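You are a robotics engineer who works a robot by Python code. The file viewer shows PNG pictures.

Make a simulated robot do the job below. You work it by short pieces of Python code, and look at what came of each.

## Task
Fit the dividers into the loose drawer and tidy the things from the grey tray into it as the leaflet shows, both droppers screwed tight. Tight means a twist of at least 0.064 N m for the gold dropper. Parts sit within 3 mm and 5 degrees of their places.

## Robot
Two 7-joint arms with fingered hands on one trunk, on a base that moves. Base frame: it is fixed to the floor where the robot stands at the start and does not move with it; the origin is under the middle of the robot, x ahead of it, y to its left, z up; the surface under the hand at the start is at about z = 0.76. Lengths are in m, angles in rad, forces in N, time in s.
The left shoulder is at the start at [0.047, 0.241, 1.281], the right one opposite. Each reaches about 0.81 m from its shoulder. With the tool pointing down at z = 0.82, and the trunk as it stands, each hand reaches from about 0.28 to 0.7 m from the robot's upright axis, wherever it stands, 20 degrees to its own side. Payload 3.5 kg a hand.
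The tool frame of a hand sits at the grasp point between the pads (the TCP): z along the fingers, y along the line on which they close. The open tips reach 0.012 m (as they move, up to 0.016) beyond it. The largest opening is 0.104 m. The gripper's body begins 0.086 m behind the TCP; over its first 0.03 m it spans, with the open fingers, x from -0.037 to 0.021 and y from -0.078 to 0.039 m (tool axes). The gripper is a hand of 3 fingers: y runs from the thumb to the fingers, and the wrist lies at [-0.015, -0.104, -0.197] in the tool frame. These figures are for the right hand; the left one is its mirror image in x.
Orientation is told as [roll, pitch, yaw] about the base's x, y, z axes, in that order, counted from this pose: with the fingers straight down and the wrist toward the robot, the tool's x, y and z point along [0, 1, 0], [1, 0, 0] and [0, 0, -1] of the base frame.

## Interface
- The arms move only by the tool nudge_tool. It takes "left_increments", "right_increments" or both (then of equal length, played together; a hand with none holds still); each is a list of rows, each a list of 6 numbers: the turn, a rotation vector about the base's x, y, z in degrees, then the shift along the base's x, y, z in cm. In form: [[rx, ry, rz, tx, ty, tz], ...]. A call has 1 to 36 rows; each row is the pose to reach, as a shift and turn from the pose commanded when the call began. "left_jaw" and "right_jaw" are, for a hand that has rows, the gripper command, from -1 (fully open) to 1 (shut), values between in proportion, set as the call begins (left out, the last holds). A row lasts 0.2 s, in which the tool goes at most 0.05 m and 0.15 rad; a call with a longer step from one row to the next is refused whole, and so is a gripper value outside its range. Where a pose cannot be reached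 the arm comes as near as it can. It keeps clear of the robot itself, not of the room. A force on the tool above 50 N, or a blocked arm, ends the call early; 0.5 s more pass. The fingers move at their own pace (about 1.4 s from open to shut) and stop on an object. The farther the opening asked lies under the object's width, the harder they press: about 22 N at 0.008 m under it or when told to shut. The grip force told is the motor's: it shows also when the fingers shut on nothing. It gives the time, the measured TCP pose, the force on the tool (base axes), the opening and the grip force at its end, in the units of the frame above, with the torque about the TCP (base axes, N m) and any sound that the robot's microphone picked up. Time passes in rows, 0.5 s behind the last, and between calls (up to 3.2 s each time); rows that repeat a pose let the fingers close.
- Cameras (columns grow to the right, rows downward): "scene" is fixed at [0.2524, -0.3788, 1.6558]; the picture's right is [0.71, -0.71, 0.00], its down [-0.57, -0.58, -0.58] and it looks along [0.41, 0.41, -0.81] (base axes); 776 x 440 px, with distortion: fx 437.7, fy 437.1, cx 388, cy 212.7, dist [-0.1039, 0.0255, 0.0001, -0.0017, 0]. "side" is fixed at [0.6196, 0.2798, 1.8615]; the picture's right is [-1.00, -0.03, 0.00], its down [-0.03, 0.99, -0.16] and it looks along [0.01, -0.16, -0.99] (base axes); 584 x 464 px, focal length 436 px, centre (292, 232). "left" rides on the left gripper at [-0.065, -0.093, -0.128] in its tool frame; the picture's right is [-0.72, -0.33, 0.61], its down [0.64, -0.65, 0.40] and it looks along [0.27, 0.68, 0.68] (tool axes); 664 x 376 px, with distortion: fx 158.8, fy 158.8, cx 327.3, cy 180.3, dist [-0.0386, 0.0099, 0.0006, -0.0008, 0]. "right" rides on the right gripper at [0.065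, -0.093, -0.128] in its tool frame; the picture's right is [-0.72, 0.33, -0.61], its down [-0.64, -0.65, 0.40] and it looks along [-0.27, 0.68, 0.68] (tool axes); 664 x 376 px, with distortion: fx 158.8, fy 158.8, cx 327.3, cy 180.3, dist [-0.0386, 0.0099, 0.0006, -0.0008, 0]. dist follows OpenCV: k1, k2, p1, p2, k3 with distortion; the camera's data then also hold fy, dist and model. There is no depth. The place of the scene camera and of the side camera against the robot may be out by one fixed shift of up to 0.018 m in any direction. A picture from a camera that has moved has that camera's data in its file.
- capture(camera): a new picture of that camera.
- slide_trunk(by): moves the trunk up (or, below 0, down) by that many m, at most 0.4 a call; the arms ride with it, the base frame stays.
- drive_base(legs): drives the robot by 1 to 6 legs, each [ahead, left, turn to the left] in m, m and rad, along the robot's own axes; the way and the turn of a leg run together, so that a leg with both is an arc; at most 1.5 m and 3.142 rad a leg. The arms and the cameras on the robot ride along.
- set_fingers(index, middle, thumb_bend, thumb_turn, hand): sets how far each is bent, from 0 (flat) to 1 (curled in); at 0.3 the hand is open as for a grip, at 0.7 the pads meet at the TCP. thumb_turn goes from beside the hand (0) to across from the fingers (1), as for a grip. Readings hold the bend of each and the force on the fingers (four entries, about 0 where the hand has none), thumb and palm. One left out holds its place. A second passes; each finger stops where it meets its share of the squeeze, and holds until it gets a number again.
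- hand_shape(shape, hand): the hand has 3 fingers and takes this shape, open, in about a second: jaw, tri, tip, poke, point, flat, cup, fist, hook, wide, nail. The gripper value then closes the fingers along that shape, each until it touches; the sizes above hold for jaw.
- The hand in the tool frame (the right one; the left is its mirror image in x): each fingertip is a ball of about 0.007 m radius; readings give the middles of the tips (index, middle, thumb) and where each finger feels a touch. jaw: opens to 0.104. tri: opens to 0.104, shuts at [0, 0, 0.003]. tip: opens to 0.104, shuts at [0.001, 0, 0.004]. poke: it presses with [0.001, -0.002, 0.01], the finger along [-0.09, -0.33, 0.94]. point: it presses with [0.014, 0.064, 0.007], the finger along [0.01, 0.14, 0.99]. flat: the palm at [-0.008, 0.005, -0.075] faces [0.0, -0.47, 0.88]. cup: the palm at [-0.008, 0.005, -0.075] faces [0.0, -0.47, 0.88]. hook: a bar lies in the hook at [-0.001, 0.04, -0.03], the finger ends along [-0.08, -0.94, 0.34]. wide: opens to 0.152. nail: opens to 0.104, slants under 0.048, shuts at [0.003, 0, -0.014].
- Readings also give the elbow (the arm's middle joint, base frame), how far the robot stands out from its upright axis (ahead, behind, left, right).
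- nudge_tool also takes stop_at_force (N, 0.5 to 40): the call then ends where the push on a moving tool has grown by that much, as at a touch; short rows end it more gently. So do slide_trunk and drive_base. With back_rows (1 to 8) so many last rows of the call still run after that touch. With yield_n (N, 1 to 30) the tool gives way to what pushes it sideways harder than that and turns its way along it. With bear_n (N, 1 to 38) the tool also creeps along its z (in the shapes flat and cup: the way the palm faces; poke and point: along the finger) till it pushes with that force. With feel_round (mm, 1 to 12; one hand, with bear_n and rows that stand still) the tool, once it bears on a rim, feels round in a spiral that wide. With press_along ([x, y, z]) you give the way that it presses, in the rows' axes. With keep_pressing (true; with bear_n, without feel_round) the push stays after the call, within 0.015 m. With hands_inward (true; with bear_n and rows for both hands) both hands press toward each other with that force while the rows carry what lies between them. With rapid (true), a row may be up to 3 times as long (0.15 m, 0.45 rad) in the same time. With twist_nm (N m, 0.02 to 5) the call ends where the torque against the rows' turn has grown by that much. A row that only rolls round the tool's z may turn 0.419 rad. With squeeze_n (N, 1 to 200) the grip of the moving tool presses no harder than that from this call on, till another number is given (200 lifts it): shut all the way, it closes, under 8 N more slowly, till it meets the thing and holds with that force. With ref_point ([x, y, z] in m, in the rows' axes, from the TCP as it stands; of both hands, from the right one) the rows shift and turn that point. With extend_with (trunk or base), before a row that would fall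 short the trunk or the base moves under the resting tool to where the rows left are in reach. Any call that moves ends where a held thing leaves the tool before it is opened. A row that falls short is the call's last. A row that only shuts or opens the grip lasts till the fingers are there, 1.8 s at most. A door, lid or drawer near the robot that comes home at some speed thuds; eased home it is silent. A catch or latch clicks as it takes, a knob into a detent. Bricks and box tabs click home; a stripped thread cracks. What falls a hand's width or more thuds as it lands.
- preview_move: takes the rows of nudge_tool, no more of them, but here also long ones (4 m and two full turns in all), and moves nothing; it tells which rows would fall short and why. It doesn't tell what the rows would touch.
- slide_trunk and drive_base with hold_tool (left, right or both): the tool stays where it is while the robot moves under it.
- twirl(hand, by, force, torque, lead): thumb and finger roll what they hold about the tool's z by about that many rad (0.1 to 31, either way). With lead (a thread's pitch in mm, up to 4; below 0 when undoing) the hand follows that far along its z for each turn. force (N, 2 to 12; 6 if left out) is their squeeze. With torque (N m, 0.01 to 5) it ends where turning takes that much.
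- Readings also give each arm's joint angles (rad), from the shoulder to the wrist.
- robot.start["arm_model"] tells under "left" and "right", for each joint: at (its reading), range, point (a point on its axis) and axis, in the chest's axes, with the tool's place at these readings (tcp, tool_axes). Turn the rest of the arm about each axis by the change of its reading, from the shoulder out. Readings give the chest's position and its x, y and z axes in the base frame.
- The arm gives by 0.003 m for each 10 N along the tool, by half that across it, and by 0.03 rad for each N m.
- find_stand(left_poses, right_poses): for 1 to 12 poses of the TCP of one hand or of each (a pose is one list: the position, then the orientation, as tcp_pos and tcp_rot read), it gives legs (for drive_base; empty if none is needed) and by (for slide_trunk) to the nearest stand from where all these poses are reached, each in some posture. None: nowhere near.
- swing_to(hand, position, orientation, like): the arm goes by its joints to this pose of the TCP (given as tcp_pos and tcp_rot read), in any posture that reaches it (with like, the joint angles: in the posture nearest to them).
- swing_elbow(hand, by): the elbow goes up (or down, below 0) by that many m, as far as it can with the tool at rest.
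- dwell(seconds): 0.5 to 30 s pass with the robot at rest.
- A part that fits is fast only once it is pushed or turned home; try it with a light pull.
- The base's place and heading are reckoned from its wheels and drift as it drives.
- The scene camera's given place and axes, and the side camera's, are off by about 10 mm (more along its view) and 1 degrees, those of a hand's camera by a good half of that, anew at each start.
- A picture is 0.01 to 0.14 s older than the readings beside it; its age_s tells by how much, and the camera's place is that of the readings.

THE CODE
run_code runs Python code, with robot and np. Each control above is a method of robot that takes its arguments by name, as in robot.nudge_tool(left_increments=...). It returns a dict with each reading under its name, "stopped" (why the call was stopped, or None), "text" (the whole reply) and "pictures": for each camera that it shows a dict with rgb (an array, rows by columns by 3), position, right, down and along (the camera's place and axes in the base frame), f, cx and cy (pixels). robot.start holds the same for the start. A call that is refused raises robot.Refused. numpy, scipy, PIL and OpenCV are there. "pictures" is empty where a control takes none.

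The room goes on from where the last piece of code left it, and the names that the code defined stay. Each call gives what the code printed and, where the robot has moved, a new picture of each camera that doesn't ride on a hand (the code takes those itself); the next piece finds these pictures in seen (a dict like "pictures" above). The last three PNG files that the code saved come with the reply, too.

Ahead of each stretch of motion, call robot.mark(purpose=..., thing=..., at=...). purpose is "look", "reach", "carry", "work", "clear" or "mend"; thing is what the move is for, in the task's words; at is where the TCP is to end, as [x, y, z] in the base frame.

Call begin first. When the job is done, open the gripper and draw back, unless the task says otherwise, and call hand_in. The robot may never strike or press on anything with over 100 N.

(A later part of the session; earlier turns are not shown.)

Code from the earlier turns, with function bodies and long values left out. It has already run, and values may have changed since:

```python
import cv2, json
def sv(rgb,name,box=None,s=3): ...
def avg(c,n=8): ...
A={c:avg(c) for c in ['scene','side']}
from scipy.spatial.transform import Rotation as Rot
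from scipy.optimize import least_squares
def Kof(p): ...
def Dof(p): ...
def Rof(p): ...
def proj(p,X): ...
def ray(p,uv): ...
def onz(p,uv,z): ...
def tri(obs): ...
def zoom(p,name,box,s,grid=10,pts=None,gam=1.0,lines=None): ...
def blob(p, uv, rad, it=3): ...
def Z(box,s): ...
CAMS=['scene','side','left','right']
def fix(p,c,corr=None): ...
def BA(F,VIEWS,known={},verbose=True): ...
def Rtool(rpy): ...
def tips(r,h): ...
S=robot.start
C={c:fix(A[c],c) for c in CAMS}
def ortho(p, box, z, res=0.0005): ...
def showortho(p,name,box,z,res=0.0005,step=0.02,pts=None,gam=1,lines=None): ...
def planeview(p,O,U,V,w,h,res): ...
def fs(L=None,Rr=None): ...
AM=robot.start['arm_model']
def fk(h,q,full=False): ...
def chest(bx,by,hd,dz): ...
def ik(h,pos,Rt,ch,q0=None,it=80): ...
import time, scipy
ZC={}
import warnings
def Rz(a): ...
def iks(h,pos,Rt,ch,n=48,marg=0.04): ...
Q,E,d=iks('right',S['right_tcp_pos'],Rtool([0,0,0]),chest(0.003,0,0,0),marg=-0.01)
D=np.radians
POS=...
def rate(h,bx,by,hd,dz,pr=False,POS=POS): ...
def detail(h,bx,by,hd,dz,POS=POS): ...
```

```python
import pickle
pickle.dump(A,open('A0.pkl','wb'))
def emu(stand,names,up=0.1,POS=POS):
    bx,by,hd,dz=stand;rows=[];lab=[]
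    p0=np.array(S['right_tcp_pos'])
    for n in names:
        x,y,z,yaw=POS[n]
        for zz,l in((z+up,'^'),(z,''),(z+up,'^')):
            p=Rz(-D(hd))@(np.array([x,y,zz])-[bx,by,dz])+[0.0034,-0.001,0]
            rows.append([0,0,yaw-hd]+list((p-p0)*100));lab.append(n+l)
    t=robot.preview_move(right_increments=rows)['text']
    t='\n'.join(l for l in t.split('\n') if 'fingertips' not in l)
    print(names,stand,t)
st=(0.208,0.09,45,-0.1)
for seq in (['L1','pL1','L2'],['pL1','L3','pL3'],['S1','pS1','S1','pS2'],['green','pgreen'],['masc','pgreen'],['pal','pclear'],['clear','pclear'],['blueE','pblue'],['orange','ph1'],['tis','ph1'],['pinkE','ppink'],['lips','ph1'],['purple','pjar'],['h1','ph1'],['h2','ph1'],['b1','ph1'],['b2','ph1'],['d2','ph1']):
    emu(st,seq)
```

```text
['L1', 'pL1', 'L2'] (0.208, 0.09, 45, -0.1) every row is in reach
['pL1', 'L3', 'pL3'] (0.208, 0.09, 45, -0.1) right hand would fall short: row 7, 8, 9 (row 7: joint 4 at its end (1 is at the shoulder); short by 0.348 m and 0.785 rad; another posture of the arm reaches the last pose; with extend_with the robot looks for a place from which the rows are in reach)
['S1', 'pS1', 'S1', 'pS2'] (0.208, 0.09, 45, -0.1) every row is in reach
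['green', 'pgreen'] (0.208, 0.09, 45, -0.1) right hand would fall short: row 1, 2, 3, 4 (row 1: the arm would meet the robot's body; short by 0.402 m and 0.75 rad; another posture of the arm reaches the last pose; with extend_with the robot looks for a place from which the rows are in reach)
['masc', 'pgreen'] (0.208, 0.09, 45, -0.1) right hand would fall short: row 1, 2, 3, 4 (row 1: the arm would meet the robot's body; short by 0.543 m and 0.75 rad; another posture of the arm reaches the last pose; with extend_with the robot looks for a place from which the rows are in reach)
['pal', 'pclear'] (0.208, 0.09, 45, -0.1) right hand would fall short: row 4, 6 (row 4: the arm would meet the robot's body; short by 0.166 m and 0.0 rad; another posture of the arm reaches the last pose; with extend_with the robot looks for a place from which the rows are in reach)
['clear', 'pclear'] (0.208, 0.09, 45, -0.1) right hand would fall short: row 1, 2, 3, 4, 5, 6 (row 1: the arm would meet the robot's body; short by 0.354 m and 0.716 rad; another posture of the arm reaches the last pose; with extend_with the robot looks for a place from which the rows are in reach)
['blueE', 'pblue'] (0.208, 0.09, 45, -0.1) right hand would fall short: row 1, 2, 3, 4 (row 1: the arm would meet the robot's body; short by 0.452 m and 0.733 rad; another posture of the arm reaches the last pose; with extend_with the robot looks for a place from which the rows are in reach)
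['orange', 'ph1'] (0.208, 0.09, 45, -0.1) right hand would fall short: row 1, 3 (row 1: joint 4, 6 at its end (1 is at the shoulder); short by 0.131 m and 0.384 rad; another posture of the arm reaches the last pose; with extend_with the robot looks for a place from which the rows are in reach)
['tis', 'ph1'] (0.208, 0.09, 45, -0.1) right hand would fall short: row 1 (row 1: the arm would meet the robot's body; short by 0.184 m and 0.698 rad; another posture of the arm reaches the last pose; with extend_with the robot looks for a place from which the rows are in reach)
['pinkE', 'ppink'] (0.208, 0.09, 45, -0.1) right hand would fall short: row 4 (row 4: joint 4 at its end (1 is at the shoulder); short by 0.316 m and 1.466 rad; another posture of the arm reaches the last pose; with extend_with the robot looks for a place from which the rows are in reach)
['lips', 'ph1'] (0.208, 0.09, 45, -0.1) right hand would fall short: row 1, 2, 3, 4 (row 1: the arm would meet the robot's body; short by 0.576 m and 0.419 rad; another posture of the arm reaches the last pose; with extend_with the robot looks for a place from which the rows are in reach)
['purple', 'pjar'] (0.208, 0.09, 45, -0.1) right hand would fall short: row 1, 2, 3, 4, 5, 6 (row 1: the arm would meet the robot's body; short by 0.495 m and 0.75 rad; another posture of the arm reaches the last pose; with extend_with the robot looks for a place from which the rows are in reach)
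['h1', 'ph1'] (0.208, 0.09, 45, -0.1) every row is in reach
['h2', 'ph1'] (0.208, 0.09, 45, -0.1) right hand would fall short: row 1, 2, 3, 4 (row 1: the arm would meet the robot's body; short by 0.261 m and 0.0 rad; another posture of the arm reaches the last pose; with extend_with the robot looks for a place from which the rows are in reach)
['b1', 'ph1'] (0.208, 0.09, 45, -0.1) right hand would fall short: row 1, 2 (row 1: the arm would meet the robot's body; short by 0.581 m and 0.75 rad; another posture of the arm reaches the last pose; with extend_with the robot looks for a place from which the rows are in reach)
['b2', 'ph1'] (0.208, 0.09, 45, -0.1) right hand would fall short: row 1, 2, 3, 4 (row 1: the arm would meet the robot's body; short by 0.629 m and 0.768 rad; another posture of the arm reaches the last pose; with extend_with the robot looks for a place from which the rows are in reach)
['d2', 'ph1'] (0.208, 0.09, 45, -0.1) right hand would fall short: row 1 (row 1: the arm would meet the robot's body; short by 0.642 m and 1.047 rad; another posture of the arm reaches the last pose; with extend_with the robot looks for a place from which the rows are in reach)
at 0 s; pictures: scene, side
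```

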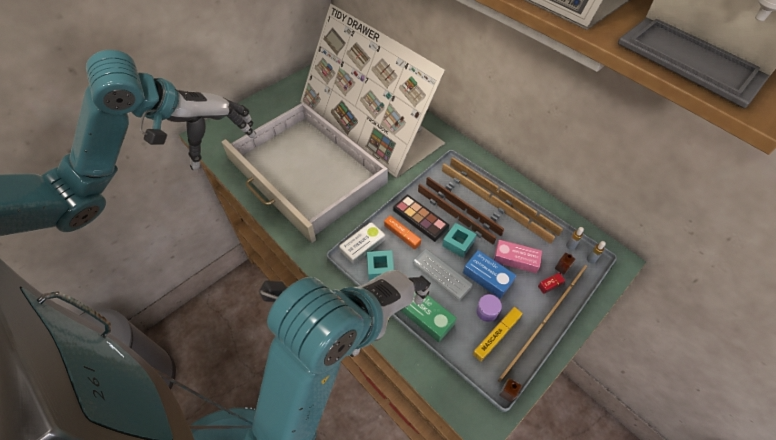

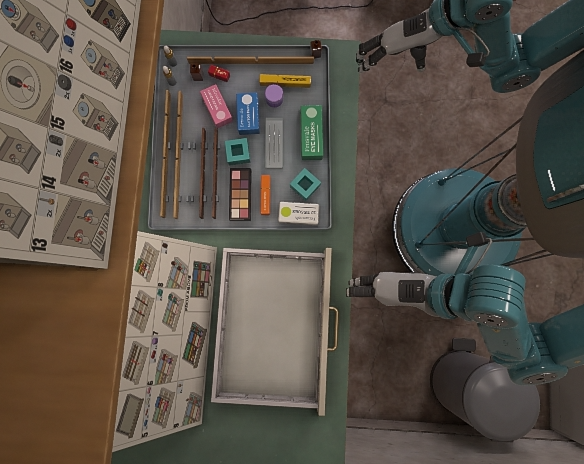

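```python
import re
WR=np.array([-0.015,-0.104,-0.197])
def shoulder(stand):
    cp,cR=chest(stand[0],stand[1],D(stand[2]),stand[3]);return cp+cR@np.array([0.02,-0.2405,0])
def sweep(a,b,sh,ss,rmin=0.27):
    # a,b: x,y,z,yaw(deg); straight line pushed out from the shoulder where it passes near it
    out=[]
    for s in ss:
        q=np.array(a,float)*(1-s)+np.array(b,float)*s;out.append(q)
    out=np.array(out);w=np.array([q[:3]+Rtool([0,0,D(q[3])])@WR for q in out])[:,:2]-sh[:2]
    ra,rb=[np.linalg.norm((np.array(q[:3])+Rtool([0,0,D(q[3])])@WR-sh)[:2]) for q in(a,b)]
    ss=np.array(ss);best=0
    for amp in np.arange(0,0.2,0.01):
        r=np.linalg.norm(w+np.outer(amp*np.sin(np.pi*ss),[1,0]),axis=1)
        need=np.minimum(rmin,np.minimum(ra+0.4*ss,rb+0.4*(1-ss)))-0.002
        best=amp
        if (r>=need).all():break
    out[:,0]+=best*np.sin(np.pi*ss)
    return out
def emu(stand,names,zs=0.86,POS=POS,pr=True):
    bx,by,hd,dz=stand;W=[];lab=[];sh=shoulder(stand)
    p0=np.array(S['right_tcp_pos'])
    cur=np.r_[Rz(D(hd))@(p0-[0.0034,-0.001,0])+[bx,by,dz],hd]
    for n in names:
        x,y,z,yaw=POS[n];b=np.array([x,y,zs,yaw])
        for q in sweep(cur,b,sh,np.linspace(0,1,8)[1:]): W.append(q);lab.append('>'+n)
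        W.append([x,y,z,yaw]);lab.append(n);W.append(b);lab.append(n+'^');cur=b
    rows=[[0,0,q[3]-hd]+list((Rz(-D(hd))@(np.array(q[:3])-[bx,by,dz])+[0.0034,-0.001,0]-p0)*100) for q in W]
    t=robot.preview_move(right_increments=rows)['text'].split('\n')[0]
    if 'every row' in t: return None
    ids=[int(i) for i in re.search(r'row ([\d, ]+)',t).group(1).replace(' ','').split(',') if i]
    return ([lab[i-1] for i in ids],re.search(r'\(row \d+: (.*?) rad',t).group(1))
POS['pB2']=(0.697,0.305,0.8,0);POS['pB3']=(0.647,0.305,0.8,0);POS['pA2']=(0.70,0.44,0.8,0);POS['pC2']=(0.695,0.213,0.8,0);POS['pC3']=(0.645,0.213,0.8,0)
SEQ=[['L1','pL1'],['pL1','L3','pL3'],['S1','pS1','S1','pS2'],['green','pgreen'],['masc','pA2'],['pal','pA2'],['clear','pclear'],['blueE','pblue'],['orange','pB2'],['tis','pB3'],['pinkE','ppink'],['lips','pC2'],['purple','pjar'],['h1','ph1'],['h2','pC3'],['b1','ph1'],['b2','pC3'],['d2','ph1']]
for st in[(0.208,0.1,35,-0.1),(0.208,0.16,35,-0.05),(0.208,0.2,25,-0.08),(0.208,0.03,22,-0.1)]:
    print(st,shoulder(st))
    for seq in SEQ:
        r=emu(st,seq)
        if r: print('  ',seq,r)
```

```text
(0.208, 0.1, 35, -0.1) [ 0.3819 -0.0718  1.1816]
   ['green', 'pgreen'] (['>green', '>green', 'green', 'green^', '>pgreen', 'pgreen'], 'joint 4 at its end (1 is at the shoulder); short by 0.028 m and 0.035')
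   ['masc', 'pA2'] (['>masc', '>masc', '>masc', '>masc', '>masc', '>masc', '>masc', 'masc', 'masc^', '>pA2', '>pA2', '>pA2'], "the arm would meet the robot's body; short by 0.028 m and 0.052")
   ['h2', 'pC3'] (['>h2', 'h2', 'h2^', '>pC3'], 'joint 4 at its end (1 is at the shoulder); short by 0.059 m and 0.017')
(0.208, 0.16, 35, -0.05) [ 0.3819 -0.0118  1.2316]
   ['pL1', 'L3', 'pL3'] (['>L3', 'L3', 'L3^'], 'the arm is stretched; short by 0.024 m and 0.052')
   ['lips', 'pC2'] (['>lips', 'lips', 'lips^'], 'the arm is stretched; short by 0.025 m and 0.035')
   ['d2', 'ph1'] (['>d2', 'd2', 'd2^'], 'the arm is stretched; short by 0.006 m and 0.0')
(0.208, 0.2, 25, -0.08) [0.3495 0.0006 1.2016]
   ['pL1', 'L3', 'pL3'] (['>L3', 'L3', 'L3^', '>pL3'], 'the arm is stretched; short by 0.05 m and 0.105')
   ['lips', 'pC2'] (['>lips', 'lips', 'lips^', '>pC2'], 'the arm is stretched; short by 0.05 m and 0.07')
   ['d2', 'ph1'] (['>d2', 'd2', 'd2^'], 'the arm is stretched; short by 0.038 m and 0.052')
(0.208, 0.03, 22, -0.1) [ 0.3388 -0.1765  1.1816]
   ['L1', 'pL1'] (['>pL1', 'pL1', 'pL1^'], 'joint 2 at its end (1 is at the shoulder); short by 0.025 m and 0.0')
   ['pL1', 'L3', 'pL3'] (['>pL1', 'pL1', 'pL1^', 'pL3', 'pL3^'], 'joint 2 at its end (1 is at the shoulder); short by 0.019 m and 0.017')
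   ['S1', 'pS1', 'S1', 'pS2'] (['pS1'], 'joint 2 at its end (1 is at the shoulder); short by 0.019 m and 0.0')
   ['green', 'pgreen'] (['>green', 'green', 'green^', '>pgreen', '>pgreen', '>pgreen', 'pgreen', 'pgreen^'], 'joint 4 at its end (1 is at the shoulder); short by 0.065 m and 0.052')
   ['masc', 'pA2'] (['>pA2', 'pA2', 'pA2^'], 'joint 2 at its end (1 is at the shoulder); short by 0.086 m and 0.192')
   ['pal', 'pA2'] (['>pA2', '>pA2', 'pA2', 'pA2^'], 'joint 2 at its end (1 is at the shoulder); short by 0.049 m and 0.0')
   ['clear', 'pclear'] (['>pclear', '>pclear', 'pclear', 'pclear^'], 'joint 2 at its end (1 is at the shoulder); short by 0.014 m and 0.0')
   ['blueE', 'pblue'] (['pblue', 'pblue^'], 'the arm is stretched; short by 0.05 m and 0.0')
at 0 s; pictures: scene, side
```

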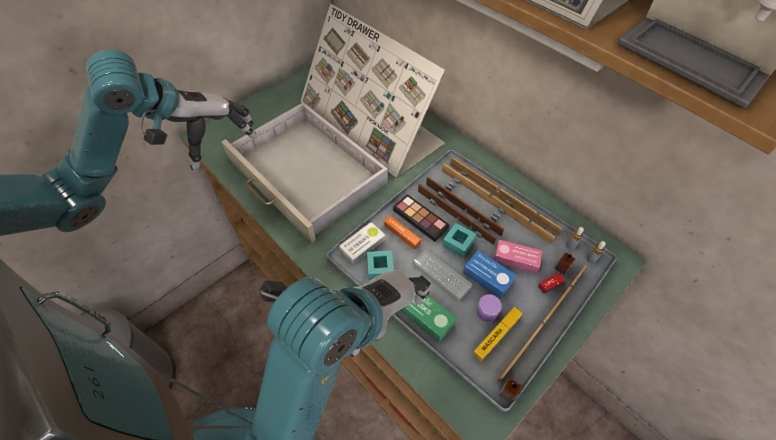

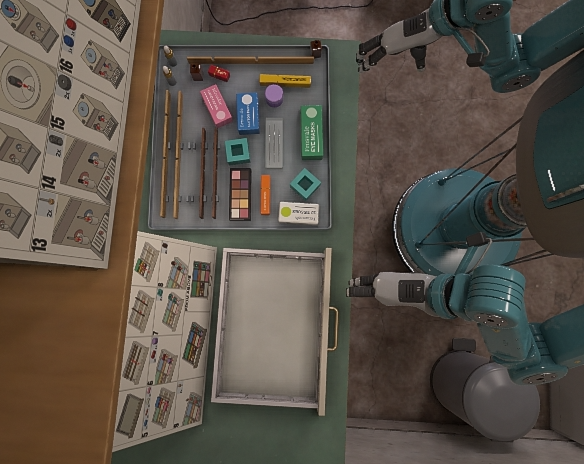

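```python
for st in[(0.208,0.14,35,-0.13),(0.208,0.14,35,-0.04),(0.208,0.145,37,-0.13),(0.208,0.145,37,-0.04),(0.208,0.13,33,-0.07)]:
    print(st,shoulder(st))
    for seq in SEQ:
        r=emu(st,seq)
        if r: print('  ',seq,r)
```

```text
(0.208, 0.14, 35, -0.13) [ 0.3819 -0.0318  1.1516]
   ['pL1', 'L3', 'pL3'] (['L3'], 'the arm is stretched; short by 0.018 m and 0.0')
   ['green', 'pgreen'] (['>green', '>green', 'green', 'green^', '>pgreen'], 'joint 4 at its end (1 is at the shoulder); short by 0.013 m and 0.017')
   ['masc', 'pA2'] (['>masc', '>masc', '>masc', '>masc', '>masc', '>masc', '>masc', 'masc', 'masc^', '>pA2', '>pA2', '>pA2'], "the arm would meet the robot's body; short by 0.045 m and 0.07")
   ['blueE', 'pblue'] (['>blueE', '>blueE', '>blueE', '>blueE', '>blueE', '>blueE', '>blueE', 'blueE', 'blueE^', '>pblue', '>pblue', '>pblue', '>pblue'], "the arm would meet the robot's body; short by 0.032 m and 0.07")
   ['lips', 'pC2'] (['>lips', '>lips', '>lips', '>lips', '>lips', '>lips', '>lips', 'lips', 'lips^', '>pC2', '>pC2', '>pC2', '>pC2'], "the arm would meet the robot's body; short by 0.039 m and 0.035")
   ['purple', 'pjar'] (['>pjar', 'pjar^'], "the arm would meet the robot's body; short by 0.035 m and 0.0")
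   ['h2', 'pC3'] (['>h2', 'h2', 'h2^', '>pC3'], 'joint 4 at its end (1 is at the shoulder); short by 0.074 m and 0.035')
(0.208, 0.14, 35, -0.04) [ 0.3819 -0.0318  1.2416]
   ['pL1', 'L3', 'pL3'] (['>L3', 'L3', 'L3^'], 'the arm is stretched; short by 0.011 m and 0.017')
   ['lips', 'pC2'] (['>lips', 'lips', 'lips^'], 'the arm is stretched; short by 0.015 m and 0.017')
   ['d2', 'ph1'] (['d2'], 'the arm is stretched; short by 0.038 m and 0.0')
(0.208, 0.145, 37, -0.13) [ 0.3878 -0.0206  1.1516]
   ['pL1', 'L3', 'pL3'] (['L3'], 'the arm is stretched; short by 0.033 m and 0.0')
   ['green', 'pgreen'] (['>green', '>green', 'green', 'green^', '>pgreen'], 'joint 4 at its end (1 is at the shoulder); short by 0.019 m and 0.017')
   ['masc', 'pA2'] (['>masc', '>masc', '>masc', '>masc', '>masc', '>masc', '>masc', 'masc', 'masc^', '>pA2', '>pA2', '>pA2', '>pA2'], "the arm would meet the robot's body; short by 0.049 m and 0.087")
   ['blueE', 'pblue'] (['>blueE', '>blueE', '>blueE', '>blueE', '>blueE', '>blueE', '>blueE', 'blueE', 'blueE^', '>pblue', '>pblue', '>pblue', '>pblue'], "the arm would meet the robot's body; short by 0.034 m and 0.07")
   ['orange', 'pB2'] (['>orange', 'orange^'], 'joint 4 at its end (1 is at the shoulder); short by 0.007 m and 0.017')
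   ['lips', 'pC2'] (['>lips', '>lips', '>lips', '>lips', '>lips', '>lips', '>lips', 'lips', 'lips^', '>pC2', '>pC2', '>pC2', '>pC2'], "the arm would meet the robot's body; short by 0.043 m and 0.035")
   ['purple', 'pjar'] (['>pjar', 'pjar^'], "the arm would meet the robot's body; short by 0.035 m and 0.0")
   ['h2', 'pC3'] (['>h2', 'h2', 'h2^', '>pC3'], 'joint 4 at its end (1 is at the shoulder); short by 0.079 m and 0.035')
(0.208, 0.145, 37, -0.04) [ 0.3878 -0.0206  1.2416]
   ['pL1', 'L3', 'pL3'] (['>L3', 'L3', 'L3^'], 'the arm is stretched; short by 0.017 m and 0.035')
   ['lips', 'pC2'] (['>lips', 'lips', 'lips^'], 'the arm is stretched; short by 0.018 m and 0.017')
   ['d2', 'ph1'] (['d2'], 'the arm is stretched; short by 0.044 m and 0.0')
(0.208, 0.13, 33, -0.07) [ 0.3758 -0.0478  1.2116]
   ['pL1', 'L3', 'pL3'] (['L3', 'L3^'], 'the arm is stretched; short by 0.051 m and 0.0')
   ['green', 'pgreen'] (['>green', 'green^', '>pgreen'], 'joint 4 at its end (1 is at the shoulder); short by 0.071 m and 0.07')
   ['lips', 'pC2'] (['lips', 'lips^'], 'the arm is stretched; short by 0.071 m and 0.0')
   ['h2', 'pC3'] (['>h2', 'h2^'], 'joint 4 at its end (1 is at the shoulder); short by 0.021 m and 0.0')
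   ['d2', 'ph1'] (['d2'], 'the arm is stretched; short by 0.005 m and 0.0')
at 0 s; pictures: scene, side
```

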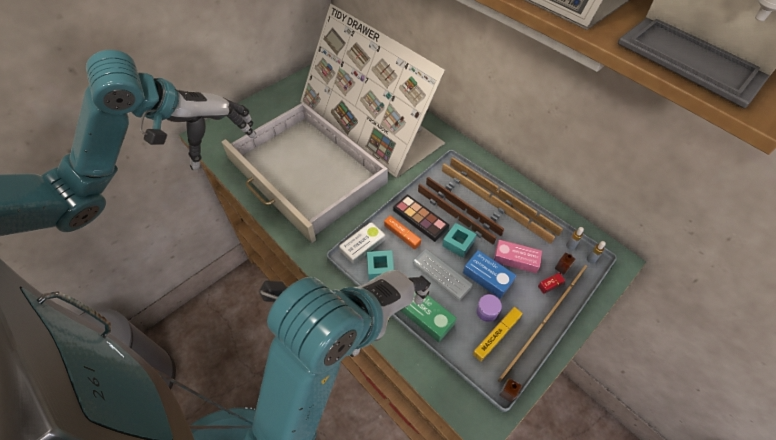

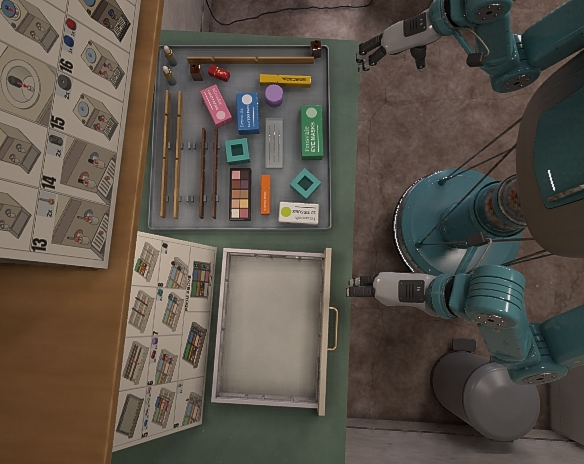

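```python
from scipy.ndimage import map_coordinates, gaussian_filter1d
def boxedges(c,R,size):
    # edges of a box with the normals of the two faces at each
    out=[];h=np.array(size)/2
    for a in range(3):
        b,d=(a+1)%3,(a+2)%3
        for sb in(-1,1):
            for sd_ in(-1,1):
                m=c+R[:,b]*sb*h[b]+R[:,d]*sd_*h[d]
                out.append((m-R[:,a]*h[a],m+R[:,a]*h[a],R[:,b]*sb,R[:,d]*sd_))
    return out
def samp(im,uv):
    return np.stack([map_coordinates(im[...,k],[uv[...,1]-.5,uv[...,0]-.5],order=1,mode='nearest') for k in range(3)],-1)
def findedges(p,edges,rng=2.0,seg=8,mask=None,minstep=8,sil=False):
    im=np.asarray(p['rgb'],float);obs=[];H,W=im.shape[:2]
    for i,e in enumerate(edges):
        a,b=e[0],e[1];v=p['position']-(a+b)/2;v=v/np.linalg.norm(v)
        if len(e)>2:
            f1,f2=v@e[2],v@e[3]
            if max(f1,f2)<0.05: continue
            if sil and min(f1,f2)>0: continue
        if ((np.array([a,b])-p['position'])@p['along']).min()<0.02: continue
        L=np.linalg.norm(np.diff(proj(p,a+np.linspace(0,1,5)[:,None]*(b-a)),axis=0),axis=1).sum()
        if L<5 or L>3000: continue
        m=min(0.25,2.0/L);n=max(1,int(round(L*(1-2*m)/seg)));ts=np.linspace(m,1-m,n+1)
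        for t0,t1 in zip(ts[:-1],ts[1:]):
            tt=np.linspace(t0,t1,9);uv=proj(p,a+tt[:,None]*(b-a))
            if uv.min()<3 or uv[:,0].max()>W-3 or uv[:,1].max()>H-3: continue
            if mask is not None and mask[uv[:,1].astype(int),uv[:,0].astype(int)].any(): continue
            tg=uv[-1]-uv[0];tg/=np.linalg.norm(tg);nr=np.array([-tg[1],tg[0]])
            o=np.arange(-rng-2,rng+2.01,0.125)
            pr=samp(im,uv[:,None,:]+o[None,:,None]*nr).mean(0)
            g=np.linalg.norm(gaussian_filter1d(pr,4,axis=0,order=1,mode='nearest'),axis=1)*8
            k=[j for j in range(1,len(o)-1) if g[j]>=g[j-1] and g[j]>g[j+1] and abs(o[j])<=rng]
            if not k: continue
            j=max(k,key=lambda j:g[j]*np.exp(-0.5*(o[j]/(0.7*rng))**2))
            if g[j]<minstep: continue
            obs.append((i,(t0+t1)/2,uv[4]+nr*(o[j]+0.0625*(g[j-1]-g[j+1])/(g[j-1]-2*g[j]+g[j+1])),nr,min(1,g[j]/25)))
    return obs
def fitmodel(model,x0,views,prior=None,rngs=(3,2,1.3),masks={},seg=8,sil=False,minstep=8):
    x=np.array(x0,float);x00=x.copy()
    for rng in rngs:
        E=model(x);O=[(p,findedges(p,E,rng,seg,masks.get(k),minstep,sil)) for k,p in views.items()]
        O=[(p,np.array([o[0] for o in ob]),np.array([o[1] for o in ob]),np.array([o[2] for o in ob]),np.array([o[3] for o in ob]),np.array([o[4] for o in ob])) for p,ob in O if ob]
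        def res(x):
            E=model(x);Aa=np.array([e[0] for e in E]);Bb=np.array([e[1] for e in E]);r=[]
            for p,i,t,uv,nr,w in O: r.append(((proj(p,Aa[i]+t[:,None]*(Bb[i]-Aa[i]))-uv)*nr).sum(1)*w/0.3)
            if prior is not None: r.append((x-x00)/np.array(prior))
            return np.concatenate(r)
        s=least_squares(res,x,loss='cauchy',x_scale=0.001);x=s.x
    sdv=np.sqrt(np.diag(np.linalg.pinv(s.jac.T@s.jac)))
    return x,sdv,np.median(np.abs(s.fun))*0.3,len(s.fun)
def elines(p,E):
    L=[]
    for e in E:
        a,b=e[0],e[1];v=p['position']-(a+b)/2
        if len(e)>2 and max(v@e[2],v@e[3])<0: continue
        X_=a+np.linspace(0,1,12)[:,None]*(b-a);X_=X_[(X_-p['position'])@p['along']>0.02]
        if len(X_)>1: L.append(proj(p,X_))
    return L
def boxm(x):  # cx,cy,yaw,W(x),L(y),z0,z1
    return boxedges(np.array([x[0],x[1],(x[5]+x[6])/2]),Rz(x[2]),[x[3],x[4],x[6]-x[5]])
ZT=0.764
I0={'green':[0.586,-0.138,D(2),0.055,0.135,ZT,0.793],'masc':[0.657,-0.283,D(89),0.022,0.134,ZT,0.785],'pal':[0.761,0.027,D(1.5),0.052,0.134,ZT,0.777],
'clear':[0.68,-0.109,D(1.3),0.046,0.134,ZT,0.772],'blue':[0.752,-0.185,D(3.5),0.055,0.1,ZT,0.792],'orange':[0.698,0.027,D(1.5),0.022,0.1,ZT,0.783],
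'tis':[0.613,0.073,D(89),0.052,0.1,ZT,0.784],'pink':[0.836,-0.206,D(27),0.046,0.1,ZT,0.787],'lips':[0.833,-0.299,D(70),0.022,0.053,ZT,0.785],
'h1':[0.7745,-0.0834,D(9),0.055,0.055,ZT,0.79],'h2':[0.5993,-0.001,D(47),0.055,0.055,ZT,0.79],
'L1':[0.96,-0.074,D(1.5),0.005,0.335,ZT,0.789],'L2':[0.927,-0.073,D(1.5),0.005,0.335,ZT,0.789],'L3':[0.752,-0.338,D(88.6),0.005,0.335,ZT,0.789],
'S1':[0.861,-0.024,D(1.5),0.005,0.234,ZT,0.789],'S2':[0.828,-0.025,D(1.5),0.005,0.234,ZT,0.789],
'b1':[0.89,-0.294,D(3),0.025,0.025,ZT,0.805],'b2':[0.577,-0.367,D(5),0.025,0.025,ZT,0.805]}
def polymask(shape,poly):
    m=np.zeros(shape[:2],np.uint8);cv2.fillPoly(m,[np.array(poly,np.int32)],1);return m.astype(bool)
M0={'scene':polymask(A['scene']['rgb'].shape,[(340,290),(395,268),(435,274),(432,305),(400,315),(380,350),(300,400)]),
'right':polymask(A['right']['rgb'].shape,[(333,175),(345,162),(385,140),(664,140),(664,376),(300,290),(294,265),(310,240),(335,225),(350,195)]),
'left':polymask(A['left']['rgb'].shape,[(0,140),(285,137),(330,170),(322,190),(335,230),(378,265),(375,290),(0,376)])}
IT={}
for k,x0 in I0.items():
    x,sdv,m,n=fitmodel(boxm,x0,C,prior=[.005,.005,.1,.003,.004,.002,.004],masks=M0,rngs=(2,1.5,1.2));IT[k]=x
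    print(k,(x*[1000,1000,57.3,1000,1000,1000,1000]).round(1),(sdv*1000).round(1),round(m,2),n)
E=sum([boxm(x) for x in IT.values()],[])
zoom(C['side'],'a.png',(140,30,345,240),6,lines=elines(C['side'],E))
zoom(C['scene'],'b.png',(320,140,630,420),4.5,lines=elines(C['scene'],E))
```

```text
green [ 585.9 -138.7    2.6   53.5  135.4  759.5  793.1] [0.3 0.3 4.2 0.4 0.6 0.7 0.5] 0.14 113
masc [ 658.8 -285.    89.1   22.9  133.9  757.6  778.4] [0.4 0.2 3.7 0.3 0.8 0.5 0.3] 0.17 97
pal [760.4  27.    1.8  47.9 134.9 760.5 776.2] [0.3 0.3 5.1 0.5 0.6 0.8 0.6] 0.13 81
clear [ 682.  -111.4    1.7   45.   135.8  774.4  775. ] [0.3 0.3 5.2 0.4 0.6 0.7 0.5] 0.15 88
blue [ 752.  -184.7    4.9   53.7   94.7  758.   790.4] [0.3 0.2 7.3 0.4 0.5 0.7 0.5] 0.13 81
orange [699.3  27.7   1.   21.8  99.6 761.  780.2] [0.3 0.4 8.1 0.4 0.7 0.8 0.6] 0.13 62
tis [614.1  72.9  87.8  51.   98.7 761.8 780.7] [0.3 0.2 6.1 0.3 0.6 1.5 0.4] 0.11 65
pink [ 835.9 -206.6   26.9   46.   100.4  760.   786.6] [0.3 0.3 7.1 0.4 0.6 1.1 0.4] 0.07 65
lips [ 834.8 -301.2   70.6   22.6   53.2  758.6  778.7] [ 0.5  0.4 28.7  0.5  1.   1.1  0.6] 0.13 32
h1 [774.7 -83.4   9.8  56.7  56.5 759.4 789.6] [ 0.4  0.2 13.7  0.6  0.5  0.8  0.6] 0.11 61
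h2 [599.4  -1.   49.1  55.9  56.1 760.2 790.5] [ 0.3  0.2 12.6  0.4  0.5  1.   0.5] 0.08 56
L1 [960.5 -74.    1.5   5.8 335.  768.6 785.1] [0.3 5.  1.6 0.3 4.  0.6 0.5] 0.21 154
L2 [929.  -73.7   1.4   0.2 337.3 753.3 788.8] [0.3 0.6 1.4 0.3 1.2 0.5 0.4] 0.16 177
L3 [ 752.4 -337.7   91.5    0.1  336.7  755.9  789.5] [0.6 0.1 1.1 0.2 1.2 0.3 0.2] 0.13 152
S1 [858.8 -24.2   1.5   0.2 234.  768.3 786.9] [0.2 2.1 2.1 0.3 3.7 0.7 0.4] 0.1 115
S2 [831.  -26.3   1.5   7.6 234.1 759.2 785.8] [0.4 0.6 2.4 0.7 1.2 0.6 0.6] 0.17 116
b1 [ 891.9 -296.5    3.6   25.7   25.1  759.   799.7] [ 0.5  0.6 44.5  0.8  0.8  0.9  1. ] 0.13 29
b2 [ 579.4 -368.9    7.1   24.    27.   762.8  800.5] [ 0.5  0.5 43.3  0.9  0.9  2.   1.7] 0.13 21
at 0 s; pictures: a.png, b.png
```

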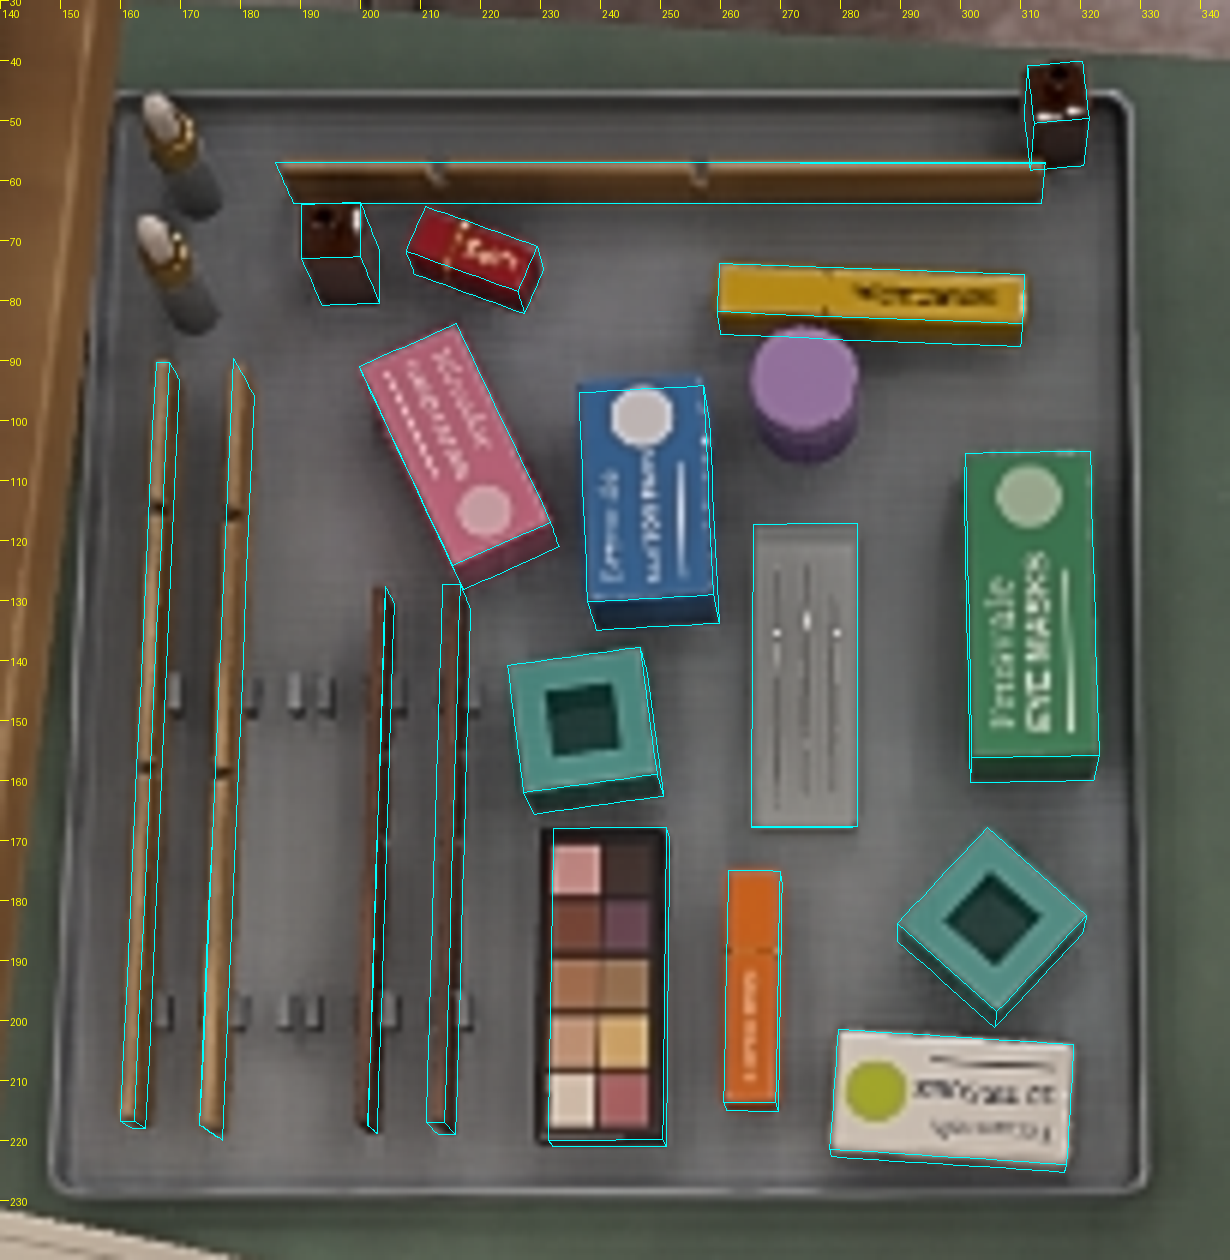

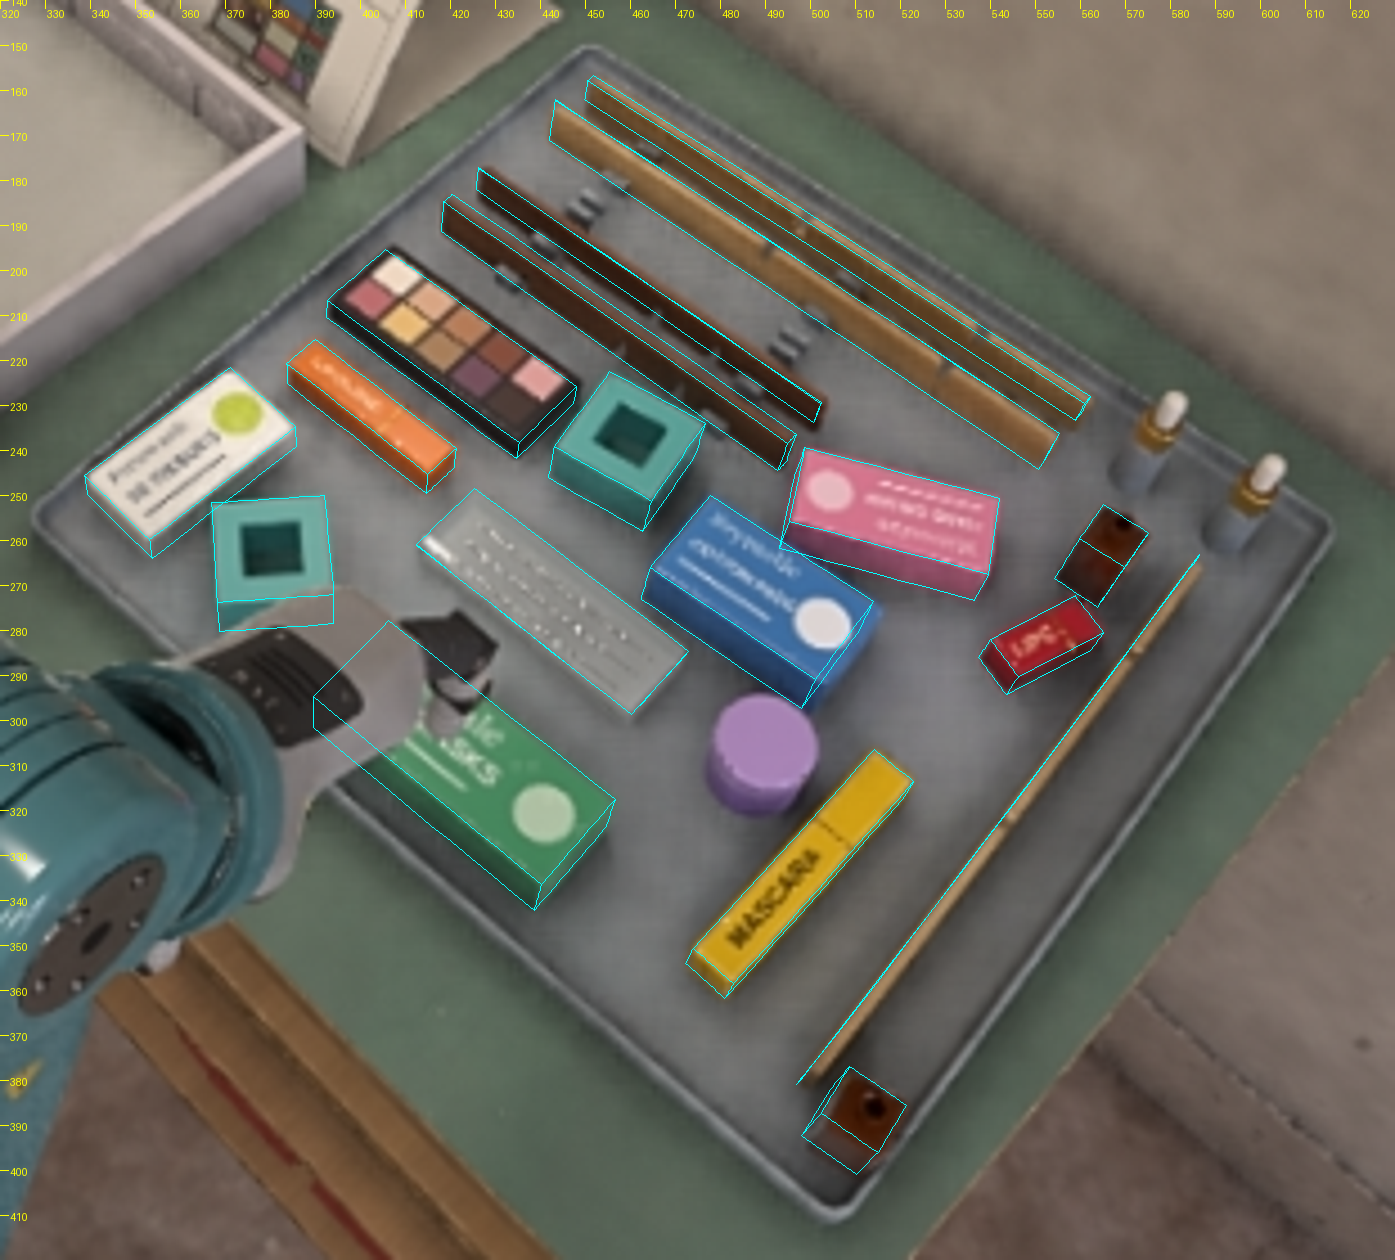

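```python
def rd(r,h='right'):
    print('t',r['t'],'stop',r['stopped'],'| pos',r[h+'_tcp_pos'],'rot',np.degrees(r[h+'_tcp_rot']).round(2),'F',r[h+'_wrist_force'],'M',r[h+'_moment'],'w',r[h+'_grip_width'],'g',r[h+'_grasp_force'])
    print('   tips',r[h+'_fingertips'],'ff',r[h+'_finger forces'],'elbow',r[h+'_elbow'],'q',r[h+'_joint angles'])
    for l in r['text'].split('\n'):
        if not re.match(r'(left_|right_|t:|trunk|robot x|stands|chest|at \d)',l): print('   >>',l)
def leg(cur,goal):
    th=goal[2]-cur[2];d=Rz(-cur[2])[:2,:2]@(np.array(goal[:2])-cur[:2])
    if abs(th)<1e-6: return [d[0],d[1],0]
    V=np.array([[np.sin(th),-(1-np.cos(th))],[1-np.cos(th),np.sin(th)]])/th
    a=np.linalg.solve(V,d);return [float(a[0]),float(a[1]),float(th)]
robot.mark(purpose='reach',thing='long divider',at=[0.665,0.206,0.944])
lg=leg(np.array(S['robot x, y, heading']),[0.206,0.10,D(35)]);print(lg)
r=robot.drive_base(legs=[lg]);print(r['text'])
R1=r
B={c:avg(c,4) for c in CAMS}
sv(B['left']['rgb'],'l.png',s=2);sv(B['right']['rgb'],'r.png',s=2)
```

```text
[0.22710267289447772, 0.036074310003905374, 0.6118652381980153]
t: 2.4
left_tcp_pos: [0.4182, 0.5769, 1.064]
left_tcp_rot: [-0.001, -0.001, 0.624]
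left_wrist_force: [-0.5, 0.5, -0.3]
left_moment: [0.01, -0.01, 0.03]
left_grip_width: 0.1036
left_grasp_force: 0.0
left_shape: jaw
left_bend: [0.3, 0.3, 0.3, 0.97]
left_finger forces: [0.0, 0.0, 0.0, 0.0, 0.1, 0.1]
left_fingertips: [[-0.0057, 0.0581, 0.0031], [0.0103, 0.0591, 0.004], [-0.0005, -0.0586, 0.0018]]
left_joint angles: [0.543, 0.461, -0.143, 2.231, 0.45, -1.932, 0.41]
left_elbow: [0.1391, 0.5145, 1.0503]
right_tcp_pos: [0.6577, 0.2099, 1.0451]
right_tcp_rot: [-0.001, 0.001, 0.623]
right_wrist_force: [-0.1, 0.1, 0.2]
right_moment: [0.02, 0.01, 0.02]
right_grip_width: 0.1036
right_grasp_force: 0.2
right_shape: jaw
right_bend: [0.3, 0.3, 0.3, 0.97]
right_finger forces: [0.0, 0.0, 0.0, 0.1, 0.1, 0.0]
right_fingertips: [[0.0067, 0.0582, 0.0031], [-0.0112, 0.0589, 0.0044], [0.0001, -0.0594, 0.0015]]
right_joint angles: [0.431, -0.084, -0.14, 2.29, -0.133, -2.011, 0.054]
right_elbow: [0.4682, 0.0327, 1.0092]
trunk travel left (down, up): [-0.376, 0.378]
robot x, y, heading: [0.2015, 0.0994, 0.626]
stands out: [0.532, 0.24, 0.439, 0.297]
chest position: [0.2213, 0.1155, 1.2815]
chest axes: [[0.8097, 0.582, -0.0749], [-0.5837, 0.812, -0.0002], [0.0607, 0.0439, 0.9972]]
at 2 s; pictures: scene, side, l.png, r.png
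```

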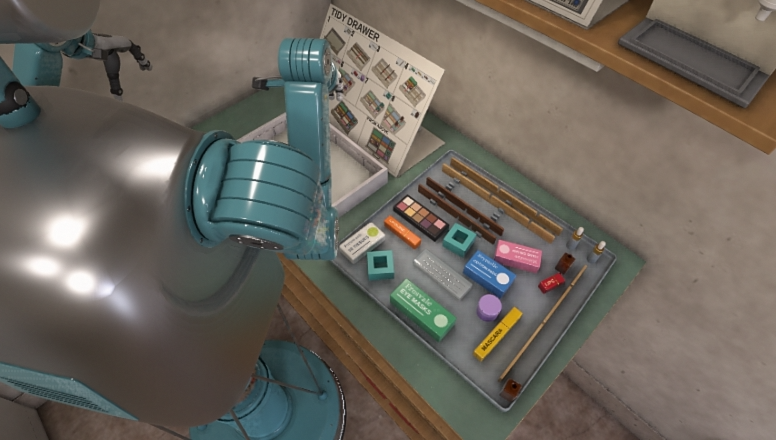

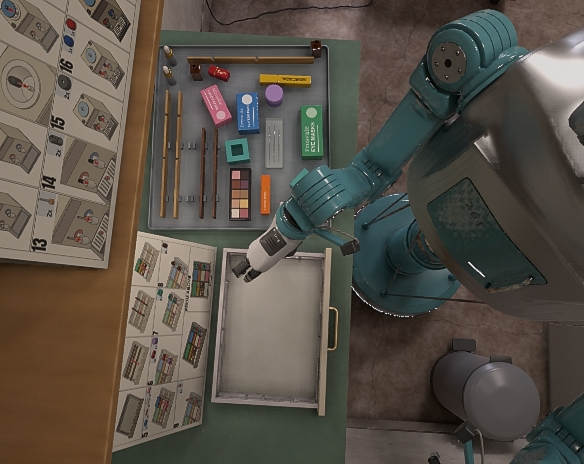

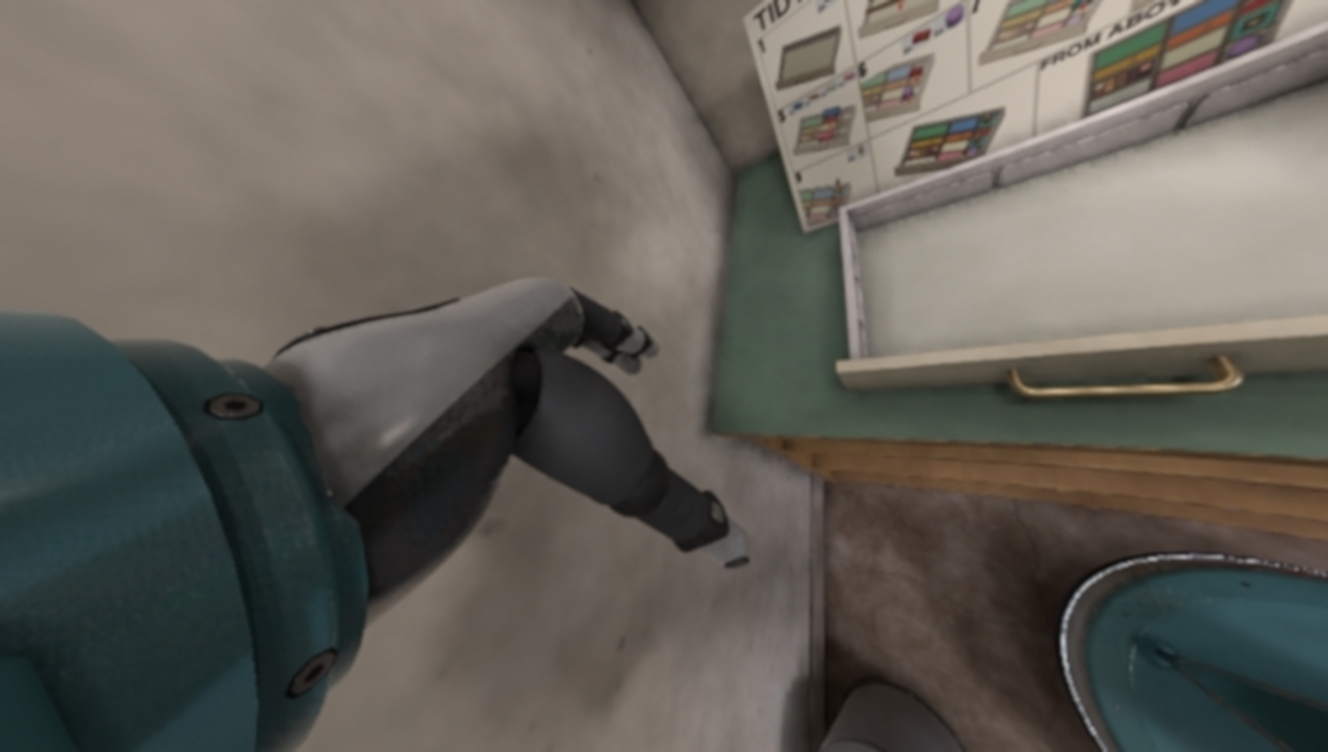

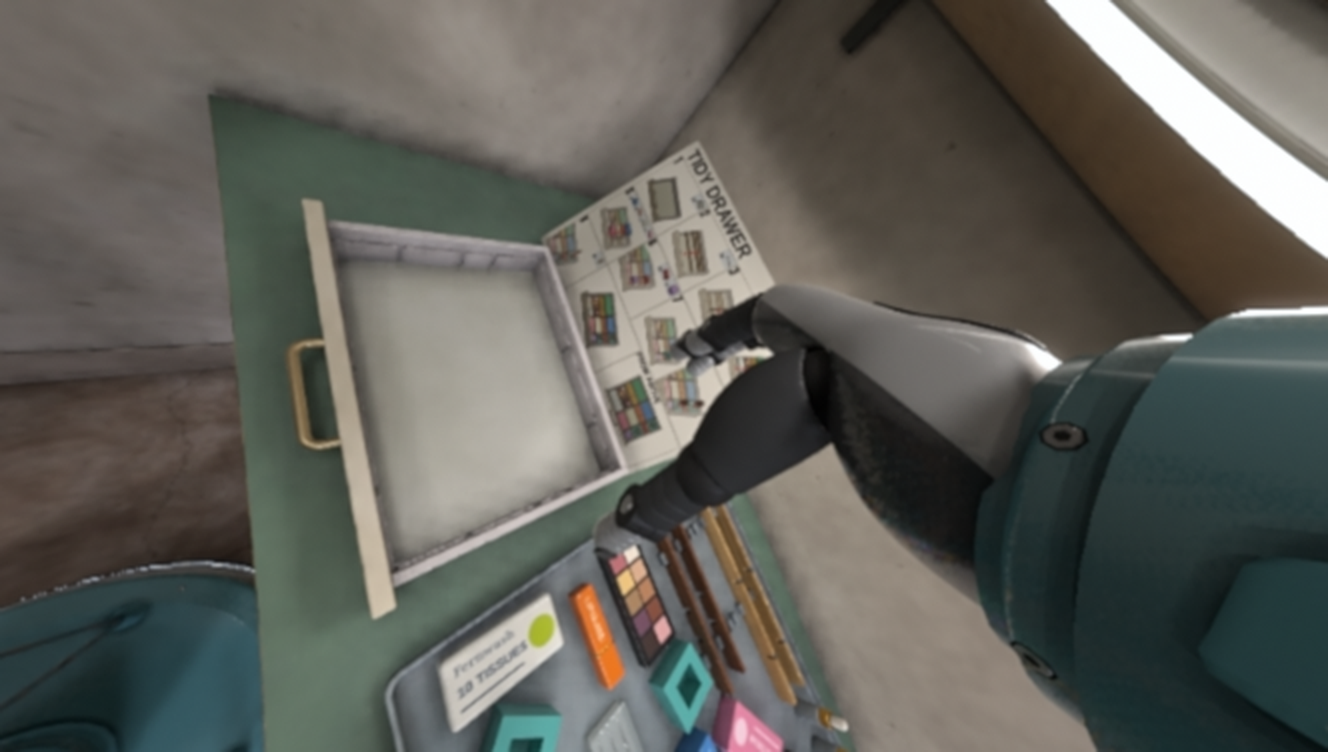

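```python
r=robot.slide_trunk(by=-0.10);rd(r);R2=r
print(r['robot x, y, heading'],r['chest position'])
B2={c:avg(c,4) for c in CAMS}
zoom(B2['right'],'r.png',(80,60,420,376),4,grid=20)
zoom(B2['left'],'l.png',(350,0,664,260),4,grid=20)
```

```text
t 4.1 stop None | pos [0.6612, 0.2124, 0.9294] rot [-0.23  2.18 35.75] F [-0.6, 0.1, 0.4] M [-0.03, -0.01, 0.04] w 0.1036 g 0.1
   tips [[0.0067, 0.0582, 0.0031], [-0.0112, 0.0589, 0.0044], [0.0001, -0.0594, 0.0015]] ff [0.0, 0.1, 0.1, 0.1, 0.1, 0.1] elbow [0.449, 0.0609, 0.9051] q [0.429, -0.197, -0.091, 2.337, -0.241, -2.012, -0.082]
[0.2017, 0.0996, 0.626] [0.2428, 0.1306, 1.1837]
at 4 s; pictures: scene, side, r.png, l.png
```

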